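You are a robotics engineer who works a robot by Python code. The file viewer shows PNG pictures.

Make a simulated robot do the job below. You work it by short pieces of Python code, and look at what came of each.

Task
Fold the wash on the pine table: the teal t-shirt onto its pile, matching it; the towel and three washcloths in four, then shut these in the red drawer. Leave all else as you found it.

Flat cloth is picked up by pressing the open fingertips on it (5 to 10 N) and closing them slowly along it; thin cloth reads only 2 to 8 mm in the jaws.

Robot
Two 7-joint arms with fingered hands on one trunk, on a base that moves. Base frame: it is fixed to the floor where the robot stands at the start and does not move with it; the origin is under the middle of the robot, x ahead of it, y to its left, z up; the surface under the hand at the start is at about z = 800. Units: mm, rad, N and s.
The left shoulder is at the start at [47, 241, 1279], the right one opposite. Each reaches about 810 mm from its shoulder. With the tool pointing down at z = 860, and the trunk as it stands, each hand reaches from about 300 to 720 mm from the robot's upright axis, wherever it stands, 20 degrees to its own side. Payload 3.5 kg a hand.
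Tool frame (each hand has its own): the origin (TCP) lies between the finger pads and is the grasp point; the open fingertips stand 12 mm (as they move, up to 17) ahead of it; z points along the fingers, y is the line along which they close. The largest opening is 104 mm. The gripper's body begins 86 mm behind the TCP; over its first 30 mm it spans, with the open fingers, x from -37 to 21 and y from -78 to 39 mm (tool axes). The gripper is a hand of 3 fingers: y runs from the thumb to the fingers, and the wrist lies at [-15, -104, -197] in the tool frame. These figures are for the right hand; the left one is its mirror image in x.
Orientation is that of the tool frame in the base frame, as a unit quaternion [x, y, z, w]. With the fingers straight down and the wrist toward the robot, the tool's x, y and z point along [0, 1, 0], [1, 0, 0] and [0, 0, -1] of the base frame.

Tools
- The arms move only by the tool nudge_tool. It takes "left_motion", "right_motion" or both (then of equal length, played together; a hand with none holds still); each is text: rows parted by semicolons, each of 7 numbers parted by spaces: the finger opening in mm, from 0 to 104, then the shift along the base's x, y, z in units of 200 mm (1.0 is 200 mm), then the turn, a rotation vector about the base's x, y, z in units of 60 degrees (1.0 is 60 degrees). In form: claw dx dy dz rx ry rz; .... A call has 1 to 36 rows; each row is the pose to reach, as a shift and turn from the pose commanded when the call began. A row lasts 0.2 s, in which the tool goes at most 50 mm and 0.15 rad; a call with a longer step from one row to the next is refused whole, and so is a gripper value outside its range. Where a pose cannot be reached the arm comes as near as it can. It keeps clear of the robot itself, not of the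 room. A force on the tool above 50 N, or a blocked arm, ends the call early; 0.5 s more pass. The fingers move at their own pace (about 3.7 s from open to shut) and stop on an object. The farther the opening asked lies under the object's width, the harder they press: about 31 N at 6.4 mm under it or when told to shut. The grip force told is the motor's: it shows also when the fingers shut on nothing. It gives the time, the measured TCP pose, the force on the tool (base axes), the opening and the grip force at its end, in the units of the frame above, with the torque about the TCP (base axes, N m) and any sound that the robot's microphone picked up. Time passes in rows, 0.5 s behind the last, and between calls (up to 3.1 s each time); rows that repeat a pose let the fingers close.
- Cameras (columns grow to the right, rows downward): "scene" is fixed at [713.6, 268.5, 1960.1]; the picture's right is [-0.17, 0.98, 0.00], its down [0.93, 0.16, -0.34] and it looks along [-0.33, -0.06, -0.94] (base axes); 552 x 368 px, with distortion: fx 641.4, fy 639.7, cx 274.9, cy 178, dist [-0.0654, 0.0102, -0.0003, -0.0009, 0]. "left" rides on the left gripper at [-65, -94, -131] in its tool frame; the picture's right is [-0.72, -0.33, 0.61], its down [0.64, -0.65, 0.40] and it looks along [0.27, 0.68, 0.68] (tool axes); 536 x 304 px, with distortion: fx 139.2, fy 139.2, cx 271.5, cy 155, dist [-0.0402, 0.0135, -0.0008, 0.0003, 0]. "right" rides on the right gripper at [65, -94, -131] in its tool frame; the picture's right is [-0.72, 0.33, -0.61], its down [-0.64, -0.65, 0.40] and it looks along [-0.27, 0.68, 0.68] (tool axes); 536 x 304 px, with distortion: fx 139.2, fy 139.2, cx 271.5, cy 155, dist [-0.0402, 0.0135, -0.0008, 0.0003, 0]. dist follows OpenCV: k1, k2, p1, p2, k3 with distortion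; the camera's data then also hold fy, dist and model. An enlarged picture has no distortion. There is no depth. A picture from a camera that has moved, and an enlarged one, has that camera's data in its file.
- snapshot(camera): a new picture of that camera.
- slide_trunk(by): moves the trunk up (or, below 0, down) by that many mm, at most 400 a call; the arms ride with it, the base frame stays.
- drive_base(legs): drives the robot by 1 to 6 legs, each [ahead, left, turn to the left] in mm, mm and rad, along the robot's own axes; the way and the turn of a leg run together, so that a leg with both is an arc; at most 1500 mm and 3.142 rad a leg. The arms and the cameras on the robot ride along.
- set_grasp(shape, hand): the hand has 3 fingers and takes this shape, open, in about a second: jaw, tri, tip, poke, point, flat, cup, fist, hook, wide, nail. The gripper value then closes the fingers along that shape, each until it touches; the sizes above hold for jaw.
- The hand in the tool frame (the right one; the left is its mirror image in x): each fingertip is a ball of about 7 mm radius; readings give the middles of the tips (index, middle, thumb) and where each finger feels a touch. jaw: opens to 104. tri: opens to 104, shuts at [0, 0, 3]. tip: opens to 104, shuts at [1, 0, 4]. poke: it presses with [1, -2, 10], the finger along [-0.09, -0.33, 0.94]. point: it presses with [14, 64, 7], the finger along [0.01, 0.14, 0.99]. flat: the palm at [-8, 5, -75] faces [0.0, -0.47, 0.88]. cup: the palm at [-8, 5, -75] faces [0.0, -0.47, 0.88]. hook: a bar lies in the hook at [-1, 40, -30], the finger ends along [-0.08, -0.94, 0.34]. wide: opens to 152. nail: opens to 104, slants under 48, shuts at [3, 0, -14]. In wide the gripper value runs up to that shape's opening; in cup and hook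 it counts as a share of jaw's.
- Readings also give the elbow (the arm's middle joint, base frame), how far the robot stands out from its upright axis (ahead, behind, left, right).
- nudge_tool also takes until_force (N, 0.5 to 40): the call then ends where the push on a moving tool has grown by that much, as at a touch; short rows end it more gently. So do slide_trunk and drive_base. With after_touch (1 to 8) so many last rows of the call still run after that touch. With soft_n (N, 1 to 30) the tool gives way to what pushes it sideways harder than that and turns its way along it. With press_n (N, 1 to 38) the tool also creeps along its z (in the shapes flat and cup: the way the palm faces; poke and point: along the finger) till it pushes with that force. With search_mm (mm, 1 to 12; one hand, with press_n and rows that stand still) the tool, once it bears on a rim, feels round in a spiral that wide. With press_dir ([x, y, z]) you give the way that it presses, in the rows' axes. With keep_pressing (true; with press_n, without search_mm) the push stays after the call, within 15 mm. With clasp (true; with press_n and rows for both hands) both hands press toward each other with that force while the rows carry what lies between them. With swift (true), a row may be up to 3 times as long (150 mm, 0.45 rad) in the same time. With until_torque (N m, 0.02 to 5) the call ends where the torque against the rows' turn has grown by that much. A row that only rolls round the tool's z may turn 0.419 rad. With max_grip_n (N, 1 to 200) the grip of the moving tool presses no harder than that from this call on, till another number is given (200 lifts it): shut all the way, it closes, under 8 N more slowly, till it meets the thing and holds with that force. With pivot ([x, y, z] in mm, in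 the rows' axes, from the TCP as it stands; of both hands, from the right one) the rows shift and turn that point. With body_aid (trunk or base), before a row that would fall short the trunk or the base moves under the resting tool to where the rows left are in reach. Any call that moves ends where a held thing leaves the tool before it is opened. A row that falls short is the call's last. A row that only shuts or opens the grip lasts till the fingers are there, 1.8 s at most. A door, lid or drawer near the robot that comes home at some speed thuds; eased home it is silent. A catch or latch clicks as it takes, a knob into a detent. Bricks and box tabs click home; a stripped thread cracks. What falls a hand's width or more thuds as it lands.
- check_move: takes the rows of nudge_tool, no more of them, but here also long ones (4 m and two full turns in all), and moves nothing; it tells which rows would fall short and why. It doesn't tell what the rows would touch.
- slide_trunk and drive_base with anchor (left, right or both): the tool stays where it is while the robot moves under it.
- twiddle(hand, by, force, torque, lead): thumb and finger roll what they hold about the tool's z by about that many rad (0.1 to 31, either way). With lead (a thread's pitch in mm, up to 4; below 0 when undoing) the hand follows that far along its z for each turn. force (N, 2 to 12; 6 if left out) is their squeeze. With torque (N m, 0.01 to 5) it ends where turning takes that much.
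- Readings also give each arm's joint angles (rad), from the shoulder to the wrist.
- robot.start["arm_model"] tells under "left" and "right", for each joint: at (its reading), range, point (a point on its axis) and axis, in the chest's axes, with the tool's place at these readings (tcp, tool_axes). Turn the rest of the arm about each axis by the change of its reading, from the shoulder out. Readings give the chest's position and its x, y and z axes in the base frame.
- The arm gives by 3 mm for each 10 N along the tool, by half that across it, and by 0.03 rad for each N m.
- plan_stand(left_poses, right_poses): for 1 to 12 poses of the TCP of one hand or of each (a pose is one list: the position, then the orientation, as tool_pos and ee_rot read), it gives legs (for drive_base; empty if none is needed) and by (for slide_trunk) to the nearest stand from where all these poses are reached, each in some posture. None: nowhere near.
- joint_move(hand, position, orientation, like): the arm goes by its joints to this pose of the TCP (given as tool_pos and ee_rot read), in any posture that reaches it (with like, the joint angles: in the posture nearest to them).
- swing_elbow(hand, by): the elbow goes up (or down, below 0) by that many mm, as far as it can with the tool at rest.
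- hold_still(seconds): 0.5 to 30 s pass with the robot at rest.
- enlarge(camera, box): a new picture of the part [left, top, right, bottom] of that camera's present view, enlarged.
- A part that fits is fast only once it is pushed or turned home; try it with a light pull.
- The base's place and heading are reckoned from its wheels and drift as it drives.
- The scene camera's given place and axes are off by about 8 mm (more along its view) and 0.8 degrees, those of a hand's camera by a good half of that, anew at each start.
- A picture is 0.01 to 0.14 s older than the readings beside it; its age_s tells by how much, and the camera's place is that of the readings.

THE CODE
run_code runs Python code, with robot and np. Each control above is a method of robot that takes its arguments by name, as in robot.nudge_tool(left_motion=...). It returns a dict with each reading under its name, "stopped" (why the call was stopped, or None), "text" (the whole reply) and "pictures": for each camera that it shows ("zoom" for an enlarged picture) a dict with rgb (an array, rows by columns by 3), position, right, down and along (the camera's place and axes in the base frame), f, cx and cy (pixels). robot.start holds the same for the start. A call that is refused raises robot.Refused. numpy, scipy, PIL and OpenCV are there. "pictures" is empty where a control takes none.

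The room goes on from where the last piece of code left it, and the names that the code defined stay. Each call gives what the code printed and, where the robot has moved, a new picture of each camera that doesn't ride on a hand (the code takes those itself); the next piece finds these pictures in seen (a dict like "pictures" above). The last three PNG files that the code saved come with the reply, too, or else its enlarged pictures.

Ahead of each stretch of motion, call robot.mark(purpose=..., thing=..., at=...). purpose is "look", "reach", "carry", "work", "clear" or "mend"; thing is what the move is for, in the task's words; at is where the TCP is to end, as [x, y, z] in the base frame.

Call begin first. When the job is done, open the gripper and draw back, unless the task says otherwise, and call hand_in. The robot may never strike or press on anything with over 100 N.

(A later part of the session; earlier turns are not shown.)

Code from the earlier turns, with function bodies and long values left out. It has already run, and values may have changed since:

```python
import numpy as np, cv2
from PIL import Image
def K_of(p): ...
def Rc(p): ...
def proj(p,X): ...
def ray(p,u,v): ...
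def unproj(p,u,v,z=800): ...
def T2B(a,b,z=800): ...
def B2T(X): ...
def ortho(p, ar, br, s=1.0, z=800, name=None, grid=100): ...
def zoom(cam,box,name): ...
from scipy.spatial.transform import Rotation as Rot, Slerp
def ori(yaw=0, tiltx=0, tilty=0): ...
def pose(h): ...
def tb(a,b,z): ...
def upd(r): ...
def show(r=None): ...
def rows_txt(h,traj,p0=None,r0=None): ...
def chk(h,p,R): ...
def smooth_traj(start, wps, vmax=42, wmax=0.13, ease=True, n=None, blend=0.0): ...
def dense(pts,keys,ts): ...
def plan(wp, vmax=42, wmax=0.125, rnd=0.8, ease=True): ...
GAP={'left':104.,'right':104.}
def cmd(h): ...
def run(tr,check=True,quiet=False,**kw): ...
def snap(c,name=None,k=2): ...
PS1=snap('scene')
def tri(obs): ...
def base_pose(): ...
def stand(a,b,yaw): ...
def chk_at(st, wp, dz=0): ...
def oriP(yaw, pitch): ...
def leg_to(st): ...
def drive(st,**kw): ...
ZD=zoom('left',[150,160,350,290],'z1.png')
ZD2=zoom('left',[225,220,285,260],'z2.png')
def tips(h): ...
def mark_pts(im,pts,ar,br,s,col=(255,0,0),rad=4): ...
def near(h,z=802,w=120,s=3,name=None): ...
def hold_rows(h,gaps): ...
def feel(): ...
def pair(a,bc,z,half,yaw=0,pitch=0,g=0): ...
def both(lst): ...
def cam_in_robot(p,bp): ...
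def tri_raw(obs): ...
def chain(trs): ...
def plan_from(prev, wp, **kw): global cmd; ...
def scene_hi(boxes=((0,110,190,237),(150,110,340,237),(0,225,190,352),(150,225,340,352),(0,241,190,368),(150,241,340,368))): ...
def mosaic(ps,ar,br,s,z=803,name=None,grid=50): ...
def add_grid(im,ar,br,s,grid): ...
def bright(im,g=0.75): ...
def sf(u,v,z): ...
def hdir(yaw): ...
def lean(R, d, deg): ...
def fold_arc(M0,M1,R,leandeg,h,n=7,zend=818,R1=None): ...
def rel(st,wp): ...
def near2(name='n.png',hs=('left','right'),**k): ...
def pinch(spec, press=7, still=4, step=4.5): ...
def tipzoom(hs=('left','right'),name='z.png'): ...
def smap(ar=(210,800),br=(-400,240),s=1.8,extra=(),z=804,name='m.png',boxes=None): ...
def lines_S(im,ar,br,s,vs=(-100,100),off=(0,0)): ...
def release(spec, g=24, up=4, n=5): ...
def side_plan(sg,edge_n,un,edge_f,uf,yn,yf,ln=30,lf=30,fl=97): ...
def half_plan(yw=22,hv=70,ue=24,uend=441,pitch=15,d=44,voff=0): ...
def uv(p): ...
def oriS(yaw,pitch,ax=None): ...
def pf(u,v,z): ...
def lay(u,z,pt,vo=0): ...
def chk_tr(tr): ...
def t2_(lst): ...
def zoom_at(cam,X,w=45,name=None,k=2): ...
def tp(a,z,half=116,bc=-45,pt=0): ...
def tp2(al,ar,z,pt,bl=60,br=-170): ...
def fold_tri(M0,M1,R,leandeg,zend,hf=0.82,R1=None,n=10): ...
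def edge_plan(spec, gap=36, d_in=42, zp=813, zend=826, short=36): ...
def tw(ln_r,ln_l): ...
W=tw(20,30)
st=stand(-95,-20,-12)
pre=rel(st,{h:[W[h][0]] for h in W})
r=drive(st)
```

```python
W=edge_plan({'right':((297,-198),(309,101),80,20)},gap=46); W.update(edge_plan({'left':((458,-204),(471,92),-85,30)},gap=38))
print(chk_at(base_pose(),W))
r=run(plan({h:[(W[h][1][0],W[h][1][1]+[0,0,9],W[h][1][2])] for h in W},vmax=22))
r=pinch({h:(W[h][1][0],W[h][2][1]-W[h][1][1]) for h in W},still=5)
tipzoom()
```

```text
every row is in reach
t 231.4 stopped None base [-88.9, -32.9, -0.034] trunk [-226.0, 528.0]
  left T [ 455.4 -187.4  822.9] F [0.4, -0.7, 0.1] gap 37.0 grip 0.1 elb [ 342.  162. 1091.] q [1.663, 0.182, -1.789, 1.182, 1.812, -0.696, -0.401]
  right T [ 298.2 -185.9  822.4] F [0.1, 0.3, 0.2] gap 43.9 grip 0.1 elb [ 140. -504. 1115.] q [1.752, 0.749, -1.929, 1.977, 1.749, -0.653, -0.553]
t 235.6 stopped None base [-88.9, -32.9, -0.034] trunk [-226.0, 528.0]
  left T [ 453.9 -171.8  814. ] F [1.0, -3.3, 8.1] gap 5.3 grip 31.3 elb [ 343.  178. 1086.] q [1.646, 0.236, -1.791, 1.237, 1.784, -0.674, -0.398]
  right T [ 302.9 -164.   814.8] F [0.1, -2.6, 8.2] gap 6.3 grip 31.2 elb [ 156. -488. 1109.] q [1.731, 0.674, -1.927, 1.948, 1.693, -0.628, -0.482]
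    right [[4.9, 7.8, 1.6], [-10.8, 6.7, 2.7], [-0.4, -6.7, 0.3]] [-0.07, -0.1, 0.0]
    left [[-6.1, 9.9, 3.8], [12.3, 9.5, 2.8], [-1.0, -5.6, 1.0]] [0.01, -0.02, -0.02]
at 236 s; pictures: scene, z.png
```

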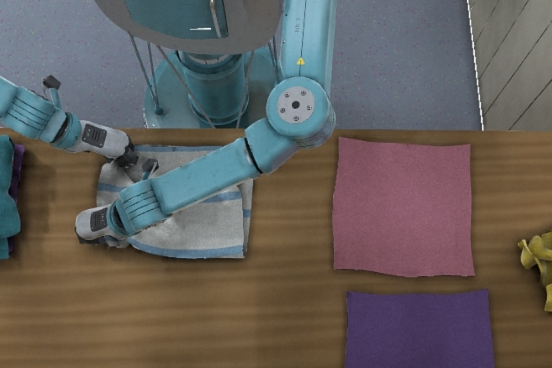

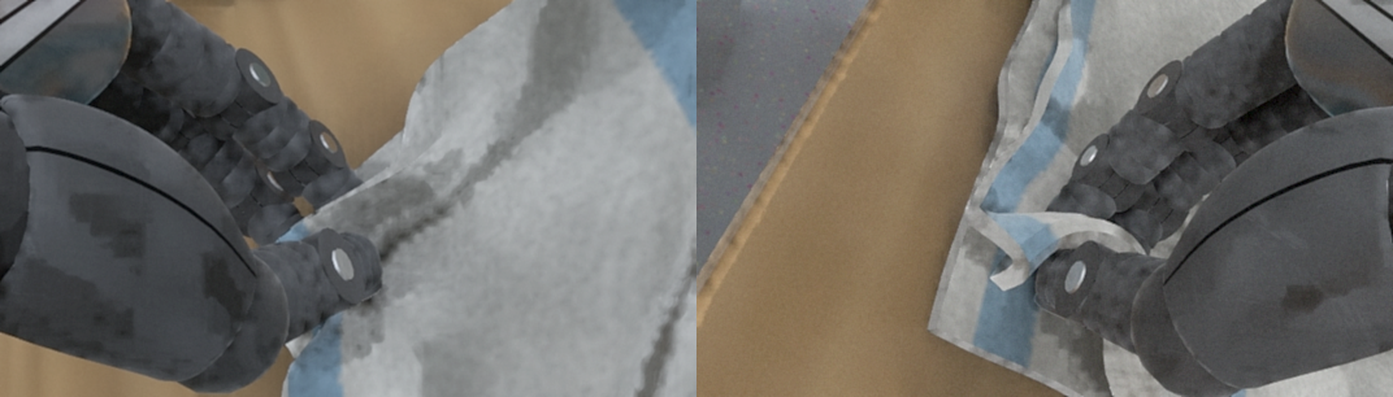

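```python
robot.mark(purpose='mend',thing='towel',at=list(tb(298,-165,814)))
Rr=lean(ori(80),hdir(-100),9)
p,R=pose('right')
t1={'right':[(44,p+(tb(299,-178,830)-p)*k/5,R) for k in range(1,6)]}
t2=plan_from(t1,{'right':[(44,tb(298,-187,832),Rr)]},vmax=6,wmax=0.04)
r=run(chain([t1,t2]))
near2(hs=('right',),z=805); z1=zoom_at('right',pose('right')[0],70,'z1.png')
```

```text
t 238.0 stopped None base [-88.9, -32.9, -0.034] trunk [-226.0, 528.0]
  left T [ 453.9 -171.4  814. ] F [1.1, -2.7, 8.3] gap 5.6 grip 30.8 elb [ 343.  179. 1086.] q [1.646, 0.236, -1.791, 1.241, 1.782, -0.674, -0.394]
  right T [ 296.9 -186.3  828.7] F [-0.4, 1.3, -0.2] gap 44.9 grip 0.0 elb [ 112. -521. 1089.] q [1.62, 0.85, -1.806, 1.963, 1.92, -0.621, -0.803]
at 238 s; pictures: scene, n.png, z1.png
```

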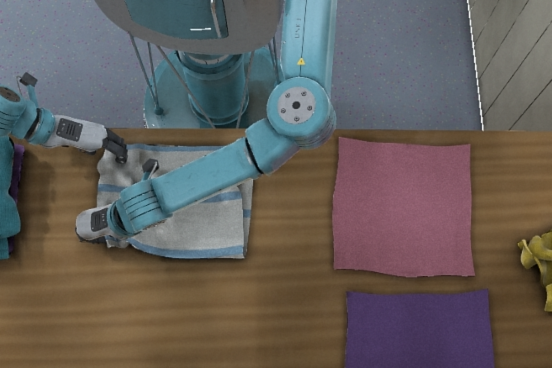

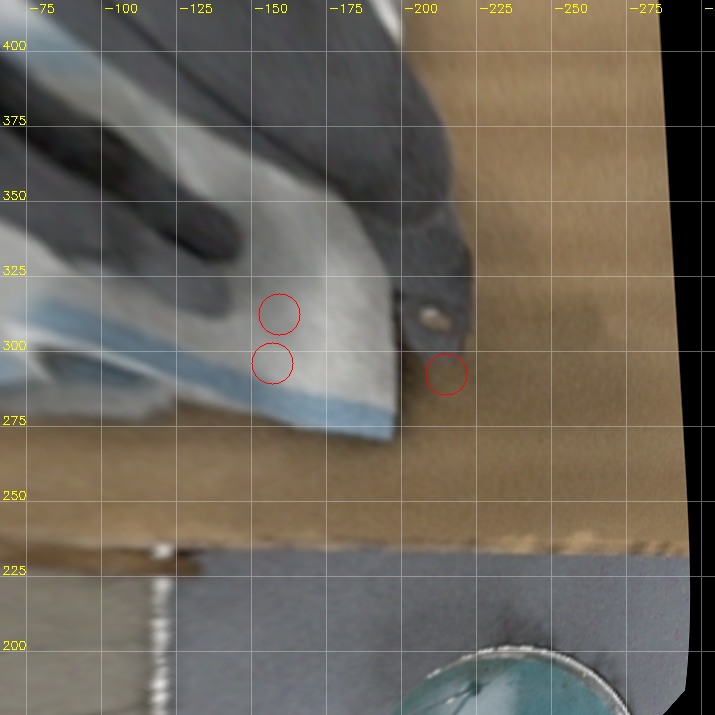

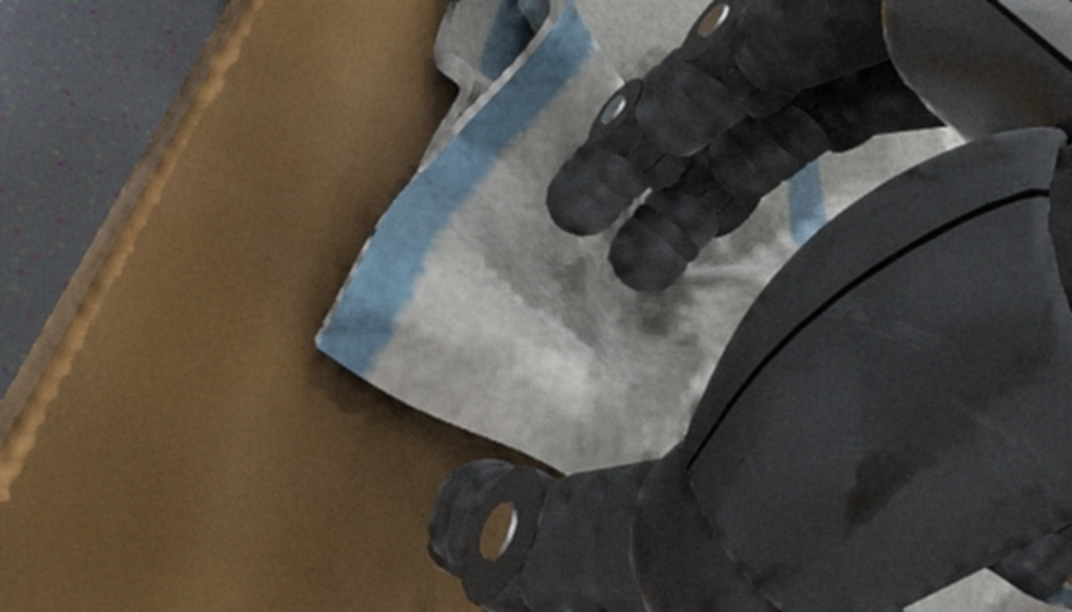

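```python
r=run(plan({'right':[(44,tb(299,-179,820),Rr)]},vmax=15),quiet=True)
r=pinch({'right':(44,hdir(80)*20+[0,0,-2])},still=5,press=8)
tipzoom(); z1=zoom_at('right',pose('right')[0],70,'z1.png')
```

```text
t 242.4 stopped None base [-88.9, -32.9, -0.034] trunk [-226.0, 528.0]
  left T [ 453.9 -171.3  814.1] F [1.6, -3.3, 7.6] gap 5.6 grip 31.0 elb [ 343.  179. 1086.] q [1.646, 0.236, -1.792, 1.241, 1.782, -0.674, -0.394]
  right T [ 303.7 -159.4  814.8] F [1.3, -2.6, 8.5] gap 7.9 grip 31.3 elb [ 134. -504. 1081.] q [1.599, 0.757, -1.824, 1.932, 1.831, -0.569, -0.719]
    right [[3.5, 11.6, 3.0], [-9.7, 8.7, 3.8], [2.6, -5.1, -0.7]] [-0.08, -0.09, -0.01]
at 242 s; pictures: scene, z.png, z1.png
```

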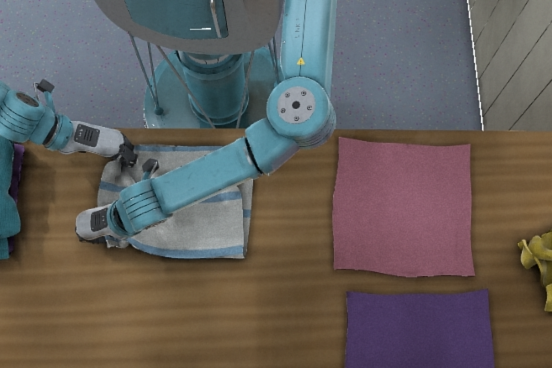

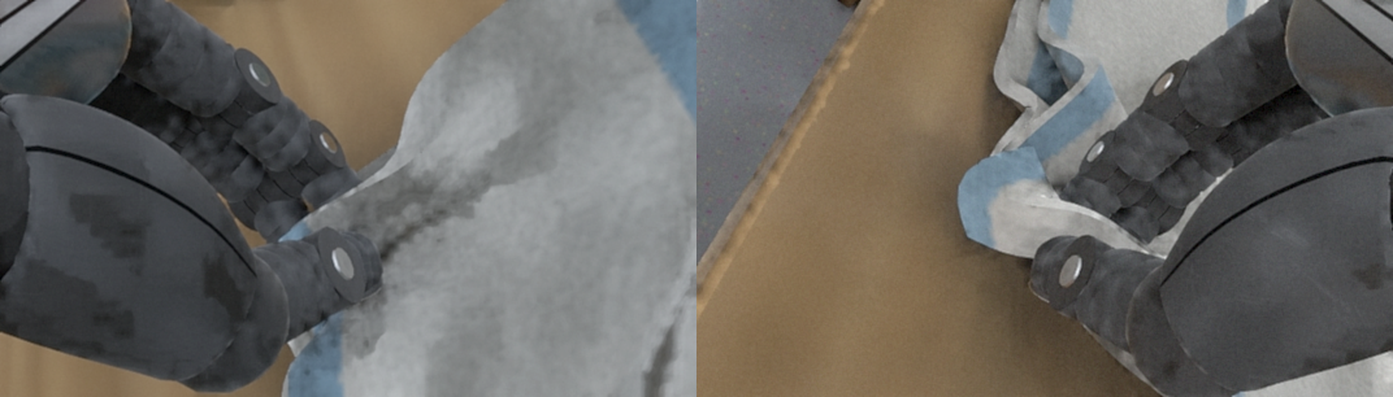

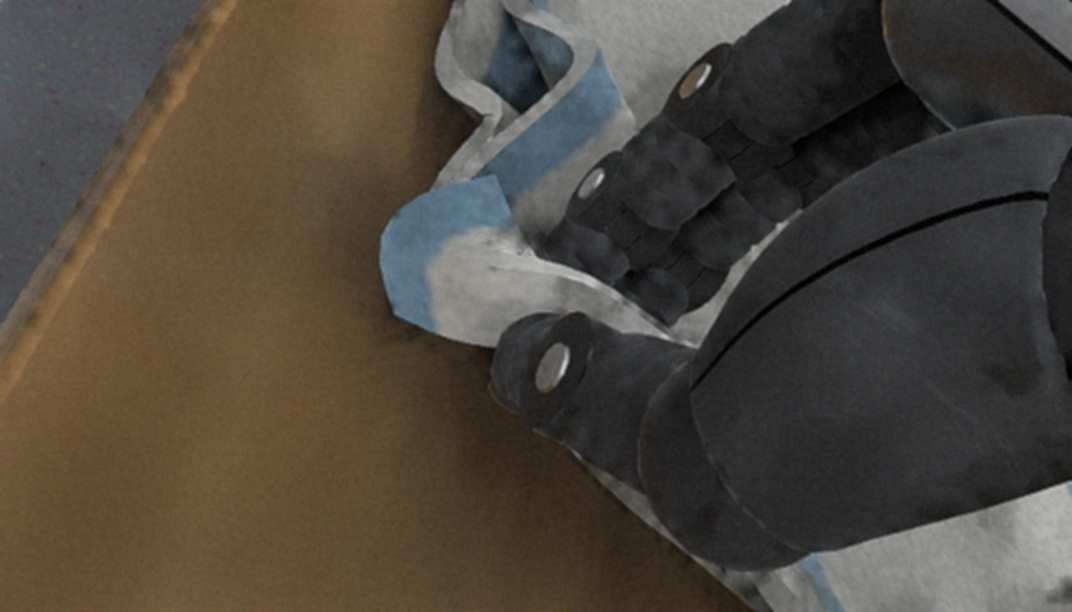

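```python
robot.mark(purpose='work',thing='towel',at=list(tb(308,62,826)))
pr,Rr0=pose('right'); pl,Rl0=pose('left')
WF={'right':fold_tri(pr,tb(312,62,813),Rr0,28,828),'left':fold_tri(pl,tb(468,47,813),Rl0,28,828)}
r=run(plan({h:WF[h][:5] for h in WF},vmax=22,wmax=0.08,rnd=0.5))
im=smap(br=(-280,200),ar=(210,600),s=2.2); z1=zoom_at('right',pose('right')[0]+[0,0,-30],90,'z1.png'); z2=zoom_at('left',pose('left')[0]+[0,0,-30],90,'z2.png')
```

```text
t 244.5 stopped None base [-88.9, -32.9, -0.034] trunk [-226.0, 528.0]
  left T [460.7 -59.3 905.4] F [1.3, -0.4, -0.7] gap 5.3 grip 31.0 elb [ 318.  325. 1101.] q [1.656, 0.733, -1.597, 1.618, 1.995, -0.696, -0.639]
  right T [307.1 -47.4 908.5] F [0.6, -0.4, 0.3] gap 2.6 grip 30.9 elb [ 217. -394. 1177.] q [1.953, 0.298, -1.817, 1.908, 1.669, -0.775, -0.047]
at 245 s; pictures: scene, m.png, z1.png, z2.png
```

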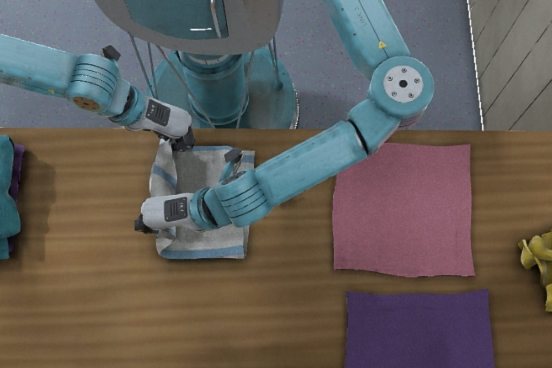

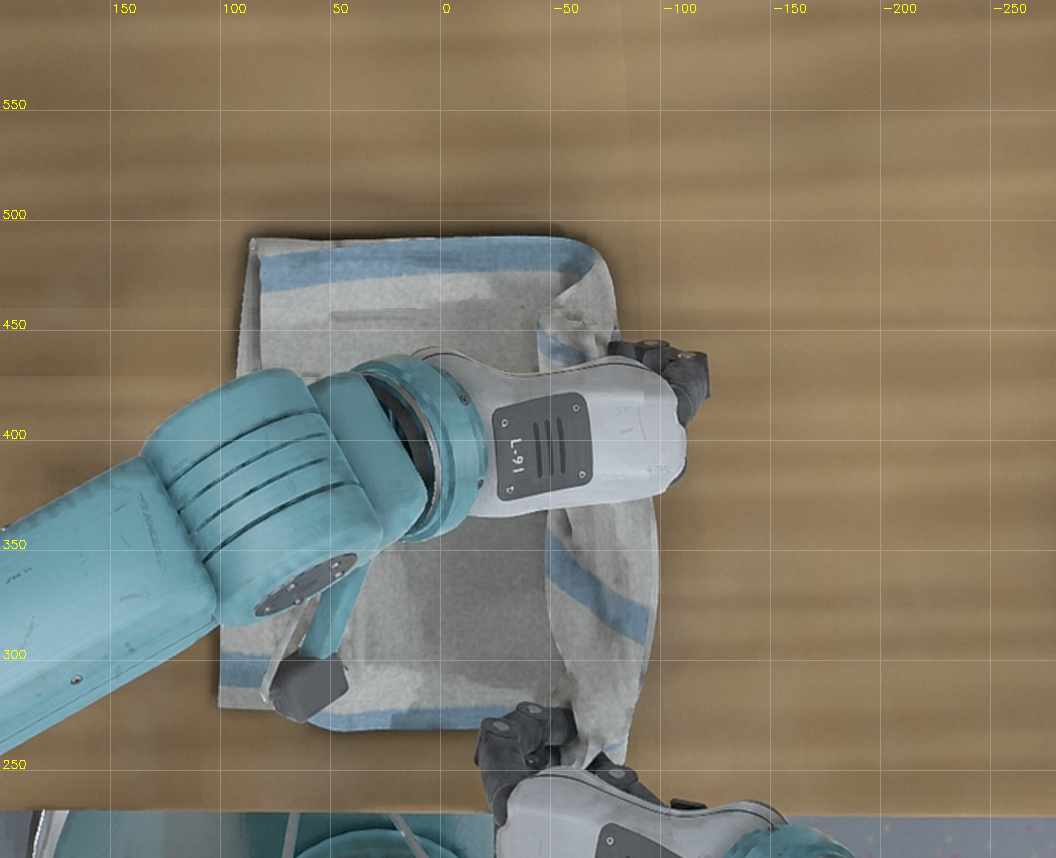

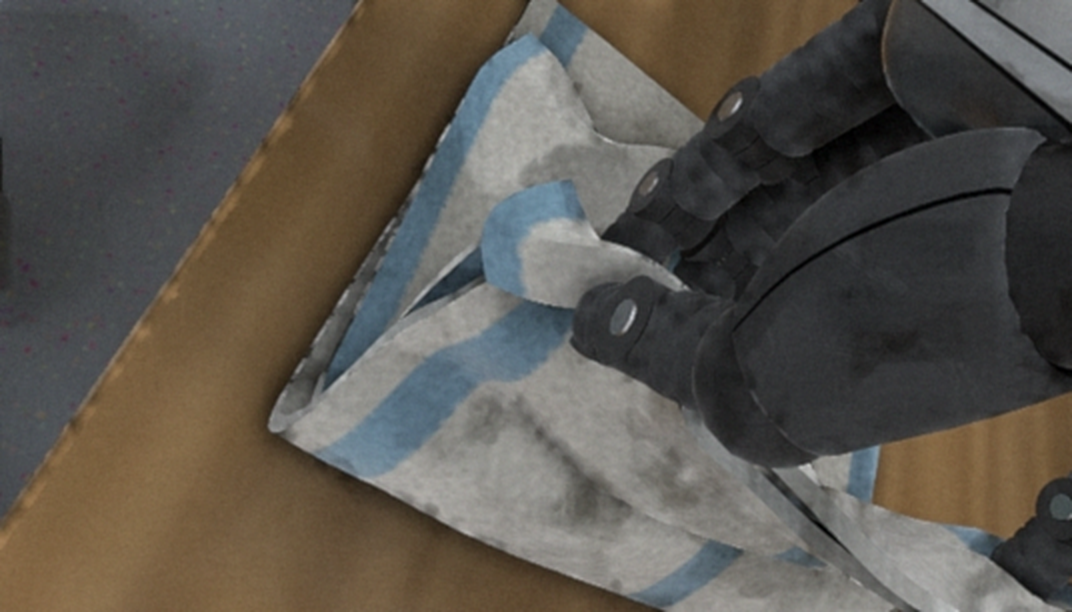

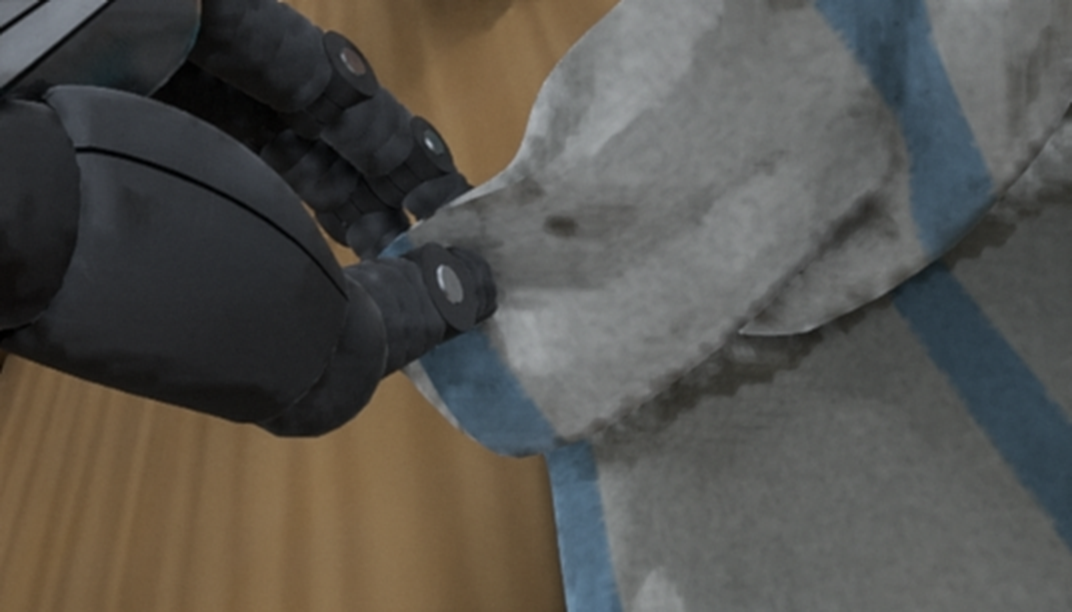

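```python
r=run(plan({h:WF[h][5:] for h in WF},vmax=20,wmax=0.08,rnd=0.5))
im=smap(br=(-280,200),ar=(210,600),s=2.2); tipzoom(); near2(z=808)
```

```text
t 246.9 stopped None base [-88.9, -32.9, -0.034] trunk [-226.0, 528.0]
  left T [468.3  46.7 829.9] F [1.4, -1.5, 1.6] gap 4.6 grip 31.6 elb [ 256.  387. 1024.] q [1.171, 0.949, -1.269, 1.461, 2.442, -0.806, -1.393]
  right T [312.4  61.8 829. ] F [-0.2, -1.6, 2.7] gap 1.3 grip 30.7 elb [ 244. -240. 1104.] q [1.703, -0.225, -1.77, 1.412, 1.466, -1.065, 0.038]
at 248 s; pictures: scene, m.png, z.png, n.png
```

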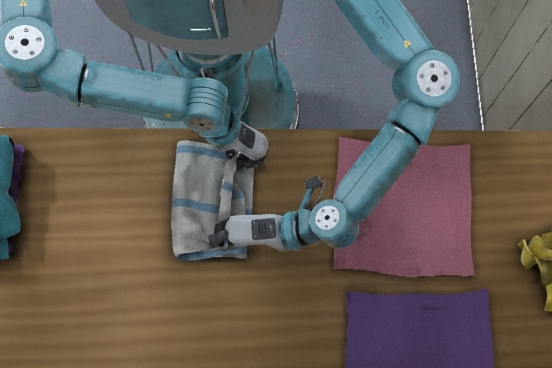

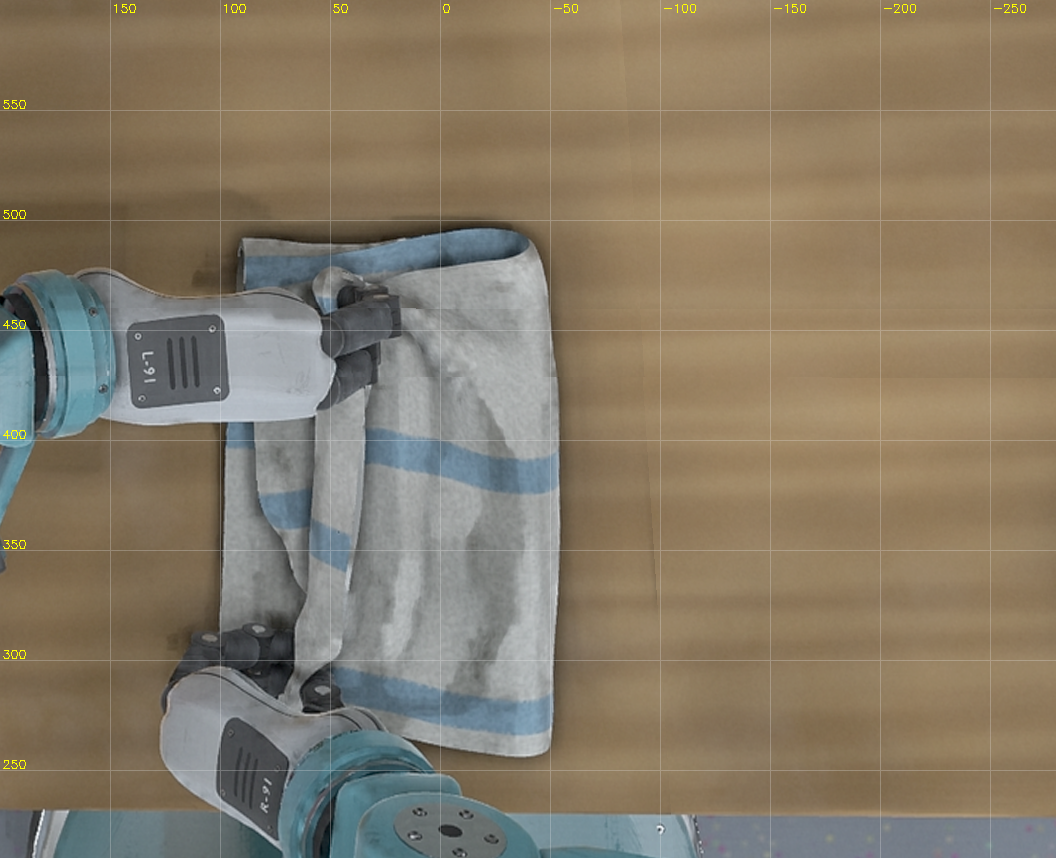

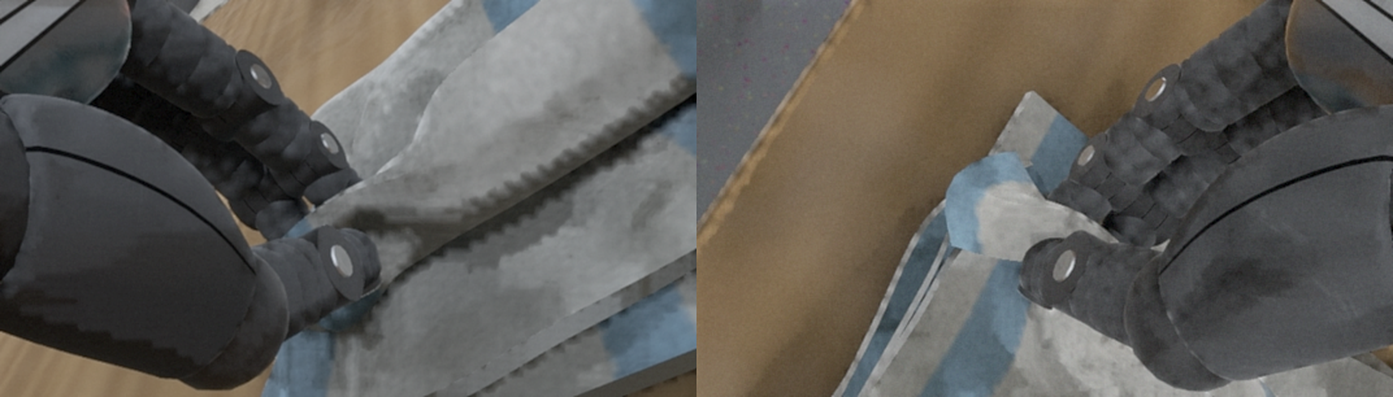

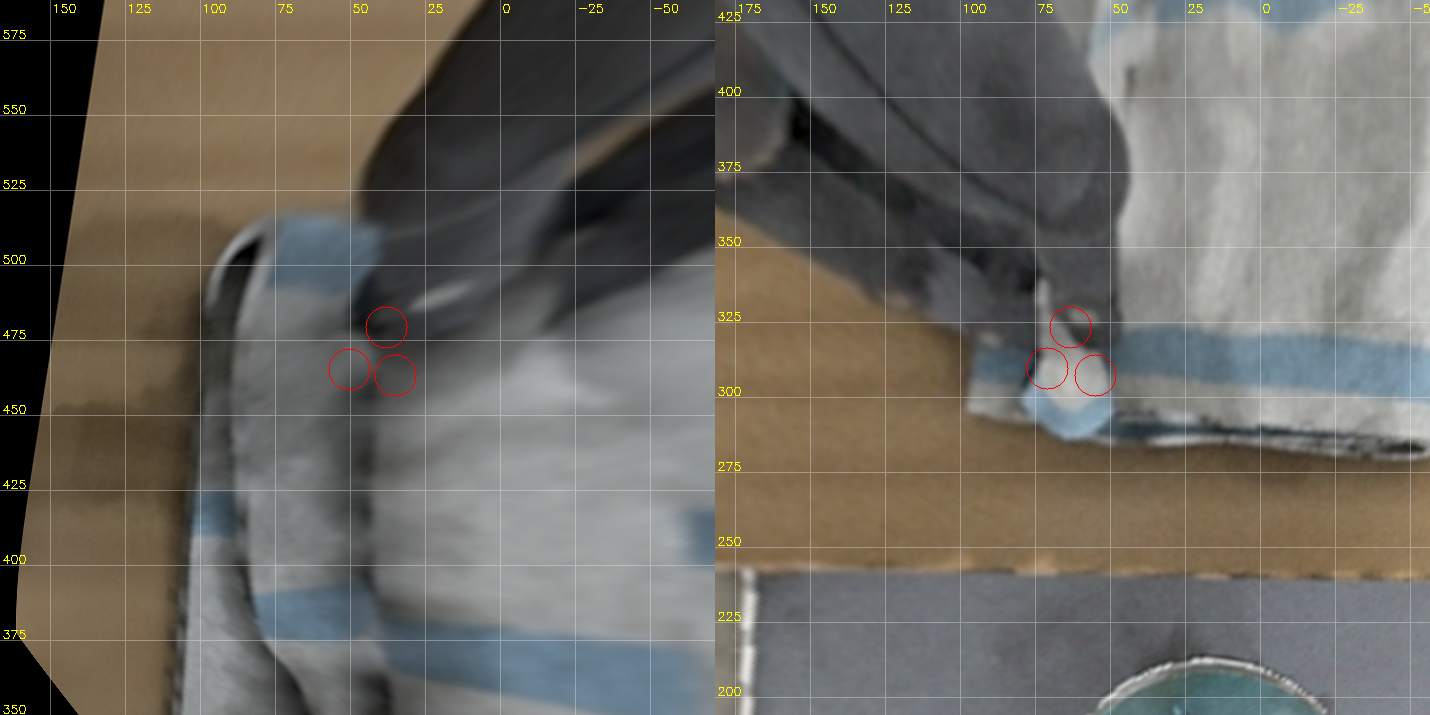

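```python
robot.mark(purpose='clear',thing='towel',at=list(tb(315,85,900)))
t1=release({'left':tb(0,8,0),'right':tb(0,8,0)},g=26,up=6)
wp={h:[(28,t1[h][-1][1]+tb(0,16,16),t1[h][-1][2]),(34,t1[h][-1][1]+tb(0,26,70),lean(t1[h][-1][2],hdir(-90),15))] for h in t1}
r=run(chain([t1,plan_from(t1,wp,vmax=20)]))
im=smap(br=(-100,580),ar=(210,700),s=1.8); PL=snap('left','l.png'); PR=snap('right','r.png')
```

```text
t 251.7 stopped None base [-88.9, -32.9, -0.034] trunk [-226.0, 528.0]
  left T [468.3  80.2 904. ] F [1.1, -0.1, -0.5] gap 34.6 grip 0.1 elb [ 262.  405. 1088.] q [1.513, 1.051, -1.403, 1.634, 2.14, -0.93, -0.925]
  right T [311.3  96.9 903.2] F [0.0, 0.6, 0.1] gap 33.3 grip 0.1 elb [ 245. -266. 1090.] q [1.634, -0.134, -1.506, 1.534, 1.384, -1.077, 0.051]
at 252 s; pictures: scene, m.png, l.png, r.png
```

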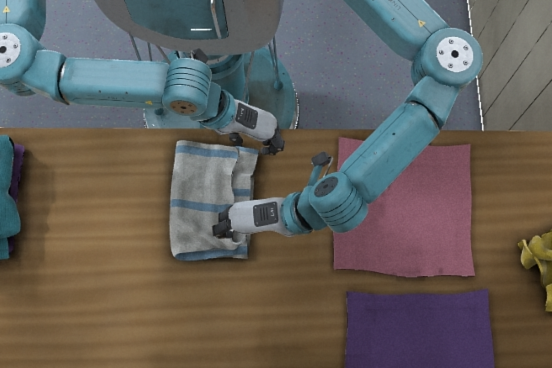

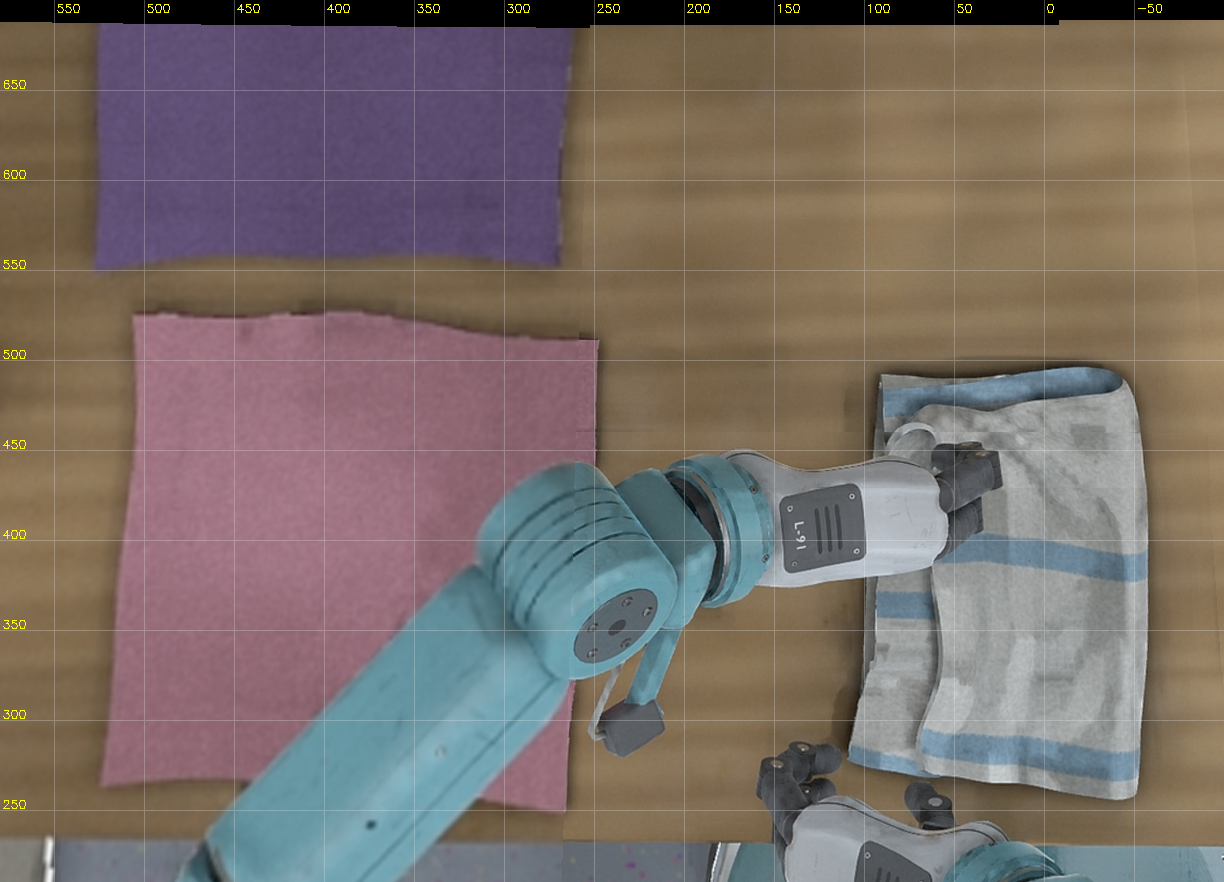

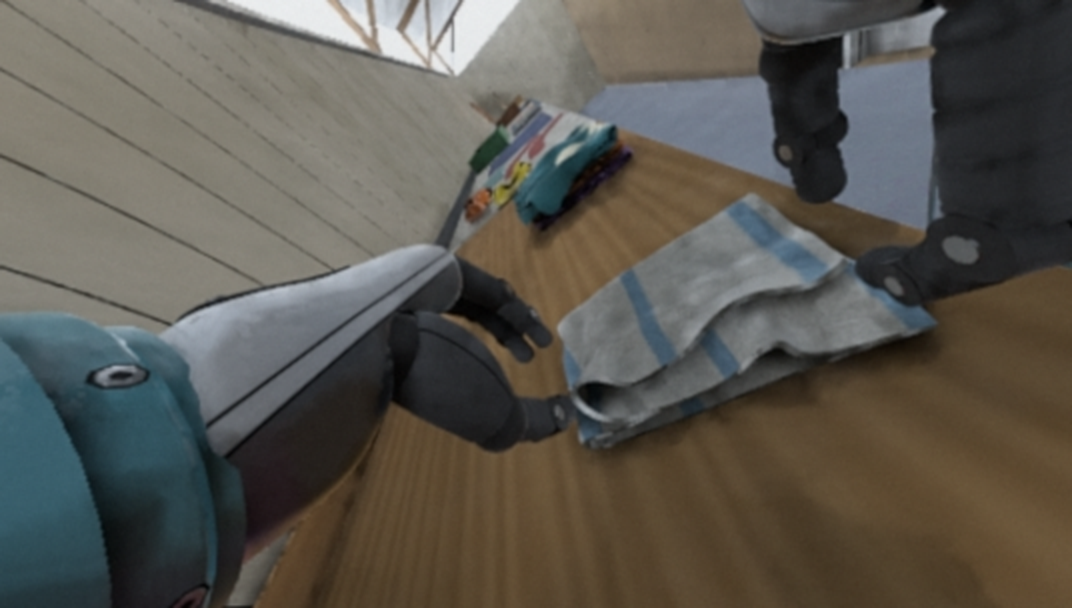

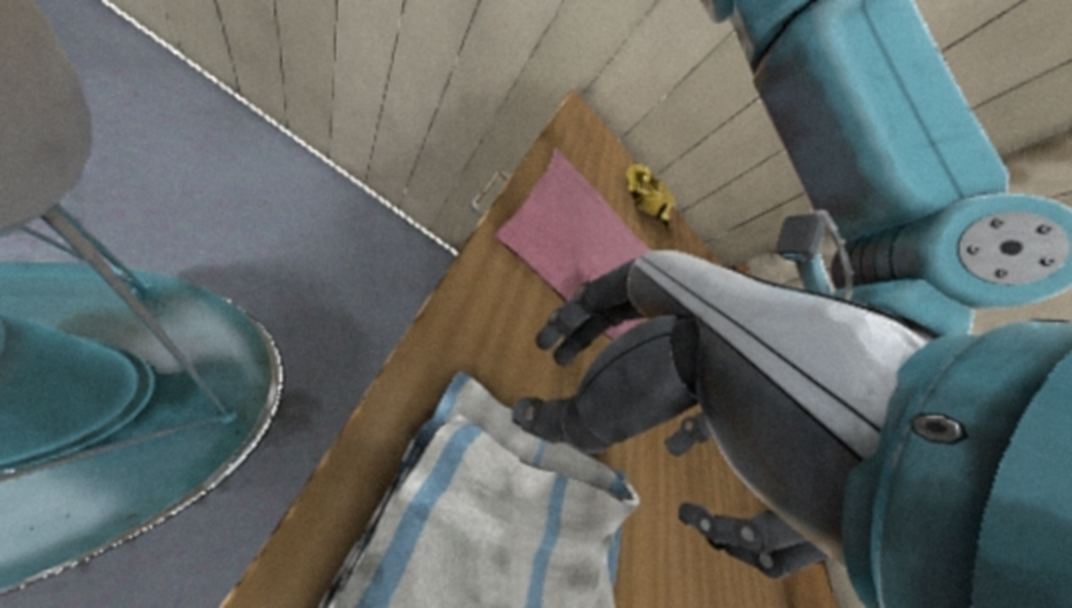

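```python
ZH=zoom('right',[215,70,275,125],'z1.png')
Image.fromarray(ZH['rgb']).resize((ZH['rgb'].shape[1]*2,ZH['rgb'].shape[0]*2),Image.LANCZOS).save('z1.png')
print(ZH['rgb'].shape,ZD['rgb'].shape,ZD2['rgb'].shape)
for nm,(u,v) in {'front top right':(437,38),'front bottom right':(458,59),'front bottom left':(152,240),'post root':(255,179),'bar corner':(259,209)}.items():
    print(nm,[np.round(B2T(unproj(ZD,u,v,z))) for z in(640,680,720,760)])
print('table top edge',B2T(unproj(ZD,400,48,800)),'under',[np.round(B2T(unproj(ZD,400,63,z))) for z in (760,770,780)])
```

```text
(306, 536, 3) (306, 536, 3) (306, 536, 3)
front top right [array([294., 213., 640.]), array([275., 209., 680.]), array([256., 205., 720.]), array([237., 201., 760.])]
front bottom right [array([256., 209., 640.]), array([241., 205., 680.]), array([225., 201., 720.]), array([210., 198., 760.])]
front bottom left [array([307., 863., 640.]), array([287., 795., 680.]), array([267., 727., 720.]), array([246., 658., 760.])]
post root [array([285., 577., 640.]), array([267., 537., 680.]), array([249., 497., 720.]), array([231., 457., 760.])]
bar corner [array([244., 579., 640.]), array([230., 539., 680.]), array([215., 499., 720.]), array([201., 459., 760.])]
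table top edge [230.18698514 226.60247944 800.        ] under [array([239., 243., 760.]), array([234., 241., 770.]), array([229., 239., 780.])]
at 252 s; pictures: z1.png
```

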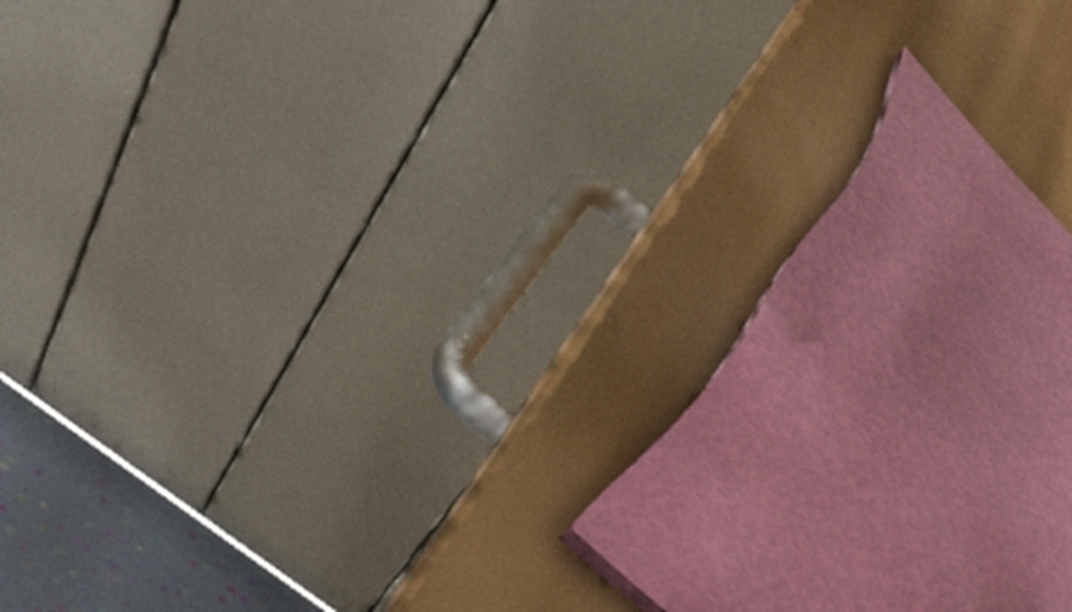

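```python
X,e=tri([(ZD,260,208),(ZH,296,94)]); print('bar left corner',X,e)
print('bar right corner',np.round(B2T(unproj(ZH,224,184,X[2]))))
for nm,(u,v) in {'front top right':(437,38),'front bottom right':(458,59),'front bottom left':(152,240),'post root':(255,179)}.items():
    r_=ray(ZD,u,v); rt=B2T(r_); pt=B2T(ZD['position'])
    print(nm,[np.round(pt+rt*(a-pt[0])/rt[0]) for a in(240,250,260)])
PS=snap('scene')
for nm,(u,v) in {'pink NR':(339,137),'pink NL':(470.5,144.5),'pink FR':(334,269),'pink FL':(474.5,275.5),'purple NR':(347,291.5),'purple NL':(487.5,289)}.items(): print(nm,np.round(B2T(unproj(PS1,u,v,803)),1))
```

```text
bar left corner [233.9 545.8 673.7] [2.2, 2.2]
bar right corner [230. 423. 674.]
front top right [array([240., 202., 753.]), array([250., 204., 732.]), array([260., 206., 711.])]
front bottom right [array([240., 205., 682.]), array([250., 207., 656.]), array([260., 210., 630.])]
front bottom left [array([240., 637., 773.]), array([250., 670., 753.]), array([260., 704., 733.])]
post root [array([240., 477., 739.]), array([250., 499., 717.]), array([260., 521., 695.])]
pink NR [249.1 266.6 803. ]
pink NL [264.9 525.5 803. ]
pink FR [512.  248.6 803. ]
pink FL [525.3 506.4 803. ]
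purple NR [553.4 270.9 803. ]
purple NL [550.4 527.9 803. ]
at 252 s; pictures: none, as the robot has not moved
```

```python
print('wall',[np.round(B2T(unproj(PS1,u,v,0))) for u,v in((468,2),(476,70),(483,128))])
def elbow_bound(st,w,h='left'):
    p,hd=st; sgn=1 if h=='left' else -1
    sh=p+Rot.from_euler('z',hd).apply([91,241*sgn,1126]); out=-1e9
    for g,q,R in w:
        wr=q+R.apply([15*sgn,-104,-197]); d=np.linalg.norm(wr-sh); n=(wr-sh)/d
        x=(d*d+303**2-280**2)/(2*d); rad=np.sqrt(max(0,303**2-x*x)); c=B2T(sh+n*x); nb=B2T(n)[1]
        out=max(out,c[1]+rad*np.sqrt(1-nb*nb),B2T(wr)[1])
    return round(out)
def edge_plan(spec,gap=36,d_in=40,zp=812,zend=820,short=33,tilt=3):
    # spec {hand:(E on the edge, E1 where it is to land, yaw, lean at the end[, yaw at the end])}
    w={}
    for h,sp in spec.items():
        E,E1,yaw,ln=sp[:4]
        E=tb(*E,zp);E1=tb(*E1,zp); d=(E1-E)/np.linalg.norm(E1-E)
        y=hdir(yaw); y=y if y@d>0 else -y
        R=lean(ori(yaw),-y,tilt); R1=lean(ori(sp[4]),-y,tilt) if len(sp)>4 else None
        p0=E+y*(d_in-7-gap/2); p1=E+y*(d_in-7)
        M1=E1-d*short+(p1-E-d*((p1-E)@d))
        w[h]=[(gap,p0+[0,0,55],R),(gap,p0,R),(0,p1,R)]+fold_tri(p1,M1,R,ln+tilt,zend,R1=R1)
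    return w
OFF=np.array([6.,-1])
def o(a,b): return tuple(np.array([a,b])+OFF)
def pink1(ln): return edge_plan({'left':(o(525,484),o(266,503),-4,ln,-8),'right':(o(512,271),o(250,289),-2,ln,8)})
def pink2(ln): return edge_plan({'left':(o(316,261),o(330,519),-90,ln)},tilt=8,zend=824)
for sa,b0,th in((-150,220,0),(-150,220,10),(-165,220,10),(-150,250,8),(-170,250,5)):
    w=pink1(28); w['right']=[(36,tb(400,230,900),ori(40))]+w['right']; w['left']=[(36,tb(440,430,900),ori(-45))]+w['left']
    st=stand(sa,b0,th); print(sa,b0,th,elbow_bound(st,w['left']),chk_at(st,w)[:200].replace('\n',' | '))
    w=pink2(22); w['right']=[(36,tb(400,20,930),ori(20))]*len(w['left']); print('    ',elbow_bound(st,w['left']),chk_at(st,w)[:200].replace('\n',' | '))
```

```text
wall [array([-636.,  846.,    0.]), array([-354.,  843.,    0.]), array([-132.,  842.,   -0.])]
-150 220 0 753 every row is in reach
     715 every row is in reach
-150 220 10 754 every row is in reach
     699 every row is in reach
-165 220 10 750 every row is in reach
     689 every row is in reach
-150 250 8 773 every row is in reach
     727 every row is in reach
-170 250 5 769 every row is in reach
     720 every row is in reach
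at 252 s; pictures: scene
```

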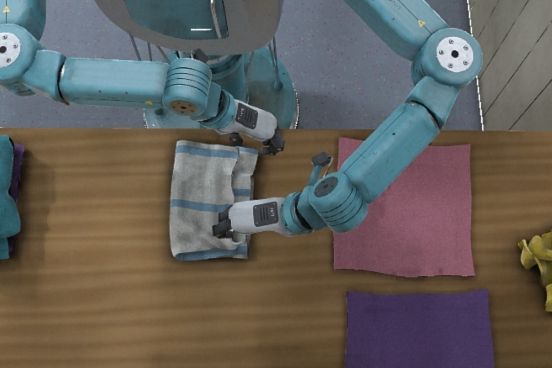

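```python
W=pink1(28); st=stand(-160,215,5)
robot.mark(purpose='reach',thing='washcloth',at=list(W['left'][1][1]))
pre=rel(st,{h:[(36,W[h][0][1]+[0,0,8],W[h][0][2])] for h in W})
print({h:np.round(B2T(pre[h][0][1])) for h in pre})
r=run(plan(pre)); r=drive(st)
near2(z=803); im=smap(br=(-100,580),ar=(210,700),s=1.8)
```

```text
{'left': array([632.,  43., 875.]), 'right': array([ 557., -157.,  875.])}
t 255.1 stopped None base [-88.9, -32.9, -0.034] trunk [-226.0, 528.0]
  left T [631.3  43.6 875.4] F [-0.2, -0.1, 0.1] gap 36.0 grip 0.2 elb [ 338.  269. 1123.] q [1.763, 0.539, -1.756, 1.14, 1.337, -0.88, 0.572]
  right T [ 557.2 -157.1  875. ] F [-0.6, 1.2, -0.1] gap 34.6 grip 0.1 elb [ 241. -313. 1088.] q [1.625, 0.019, -1.504, 0.99, 0.874, -1.285, 1.18]
t 257.2 stopped None base [-193.9, 182.6, 0.261] trunk [-227.0, 528.0]
  left T [516.5 485.7 875.1] F [0.5, -0.6, -0.1] gap 36.0 grip 0.1 elb [ 171.  616. 1123.] q [1.763, 0.539, -1.756, 1.138, 1.337, -0.878, 0.571]
  right T [504.1 271.4 875. ] F [-0.3, 0.7, 0.1] gap 34.6 grip 0.1 elb [ 247.   31. 1088.] q [1.625, 0.023, -1.506, 0.995, 0.873, -1.285, 1.18]
  base T [-159.2  213.5    0. ] 4.95
at 257 s; pictures: scene, n.png, m.png
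```

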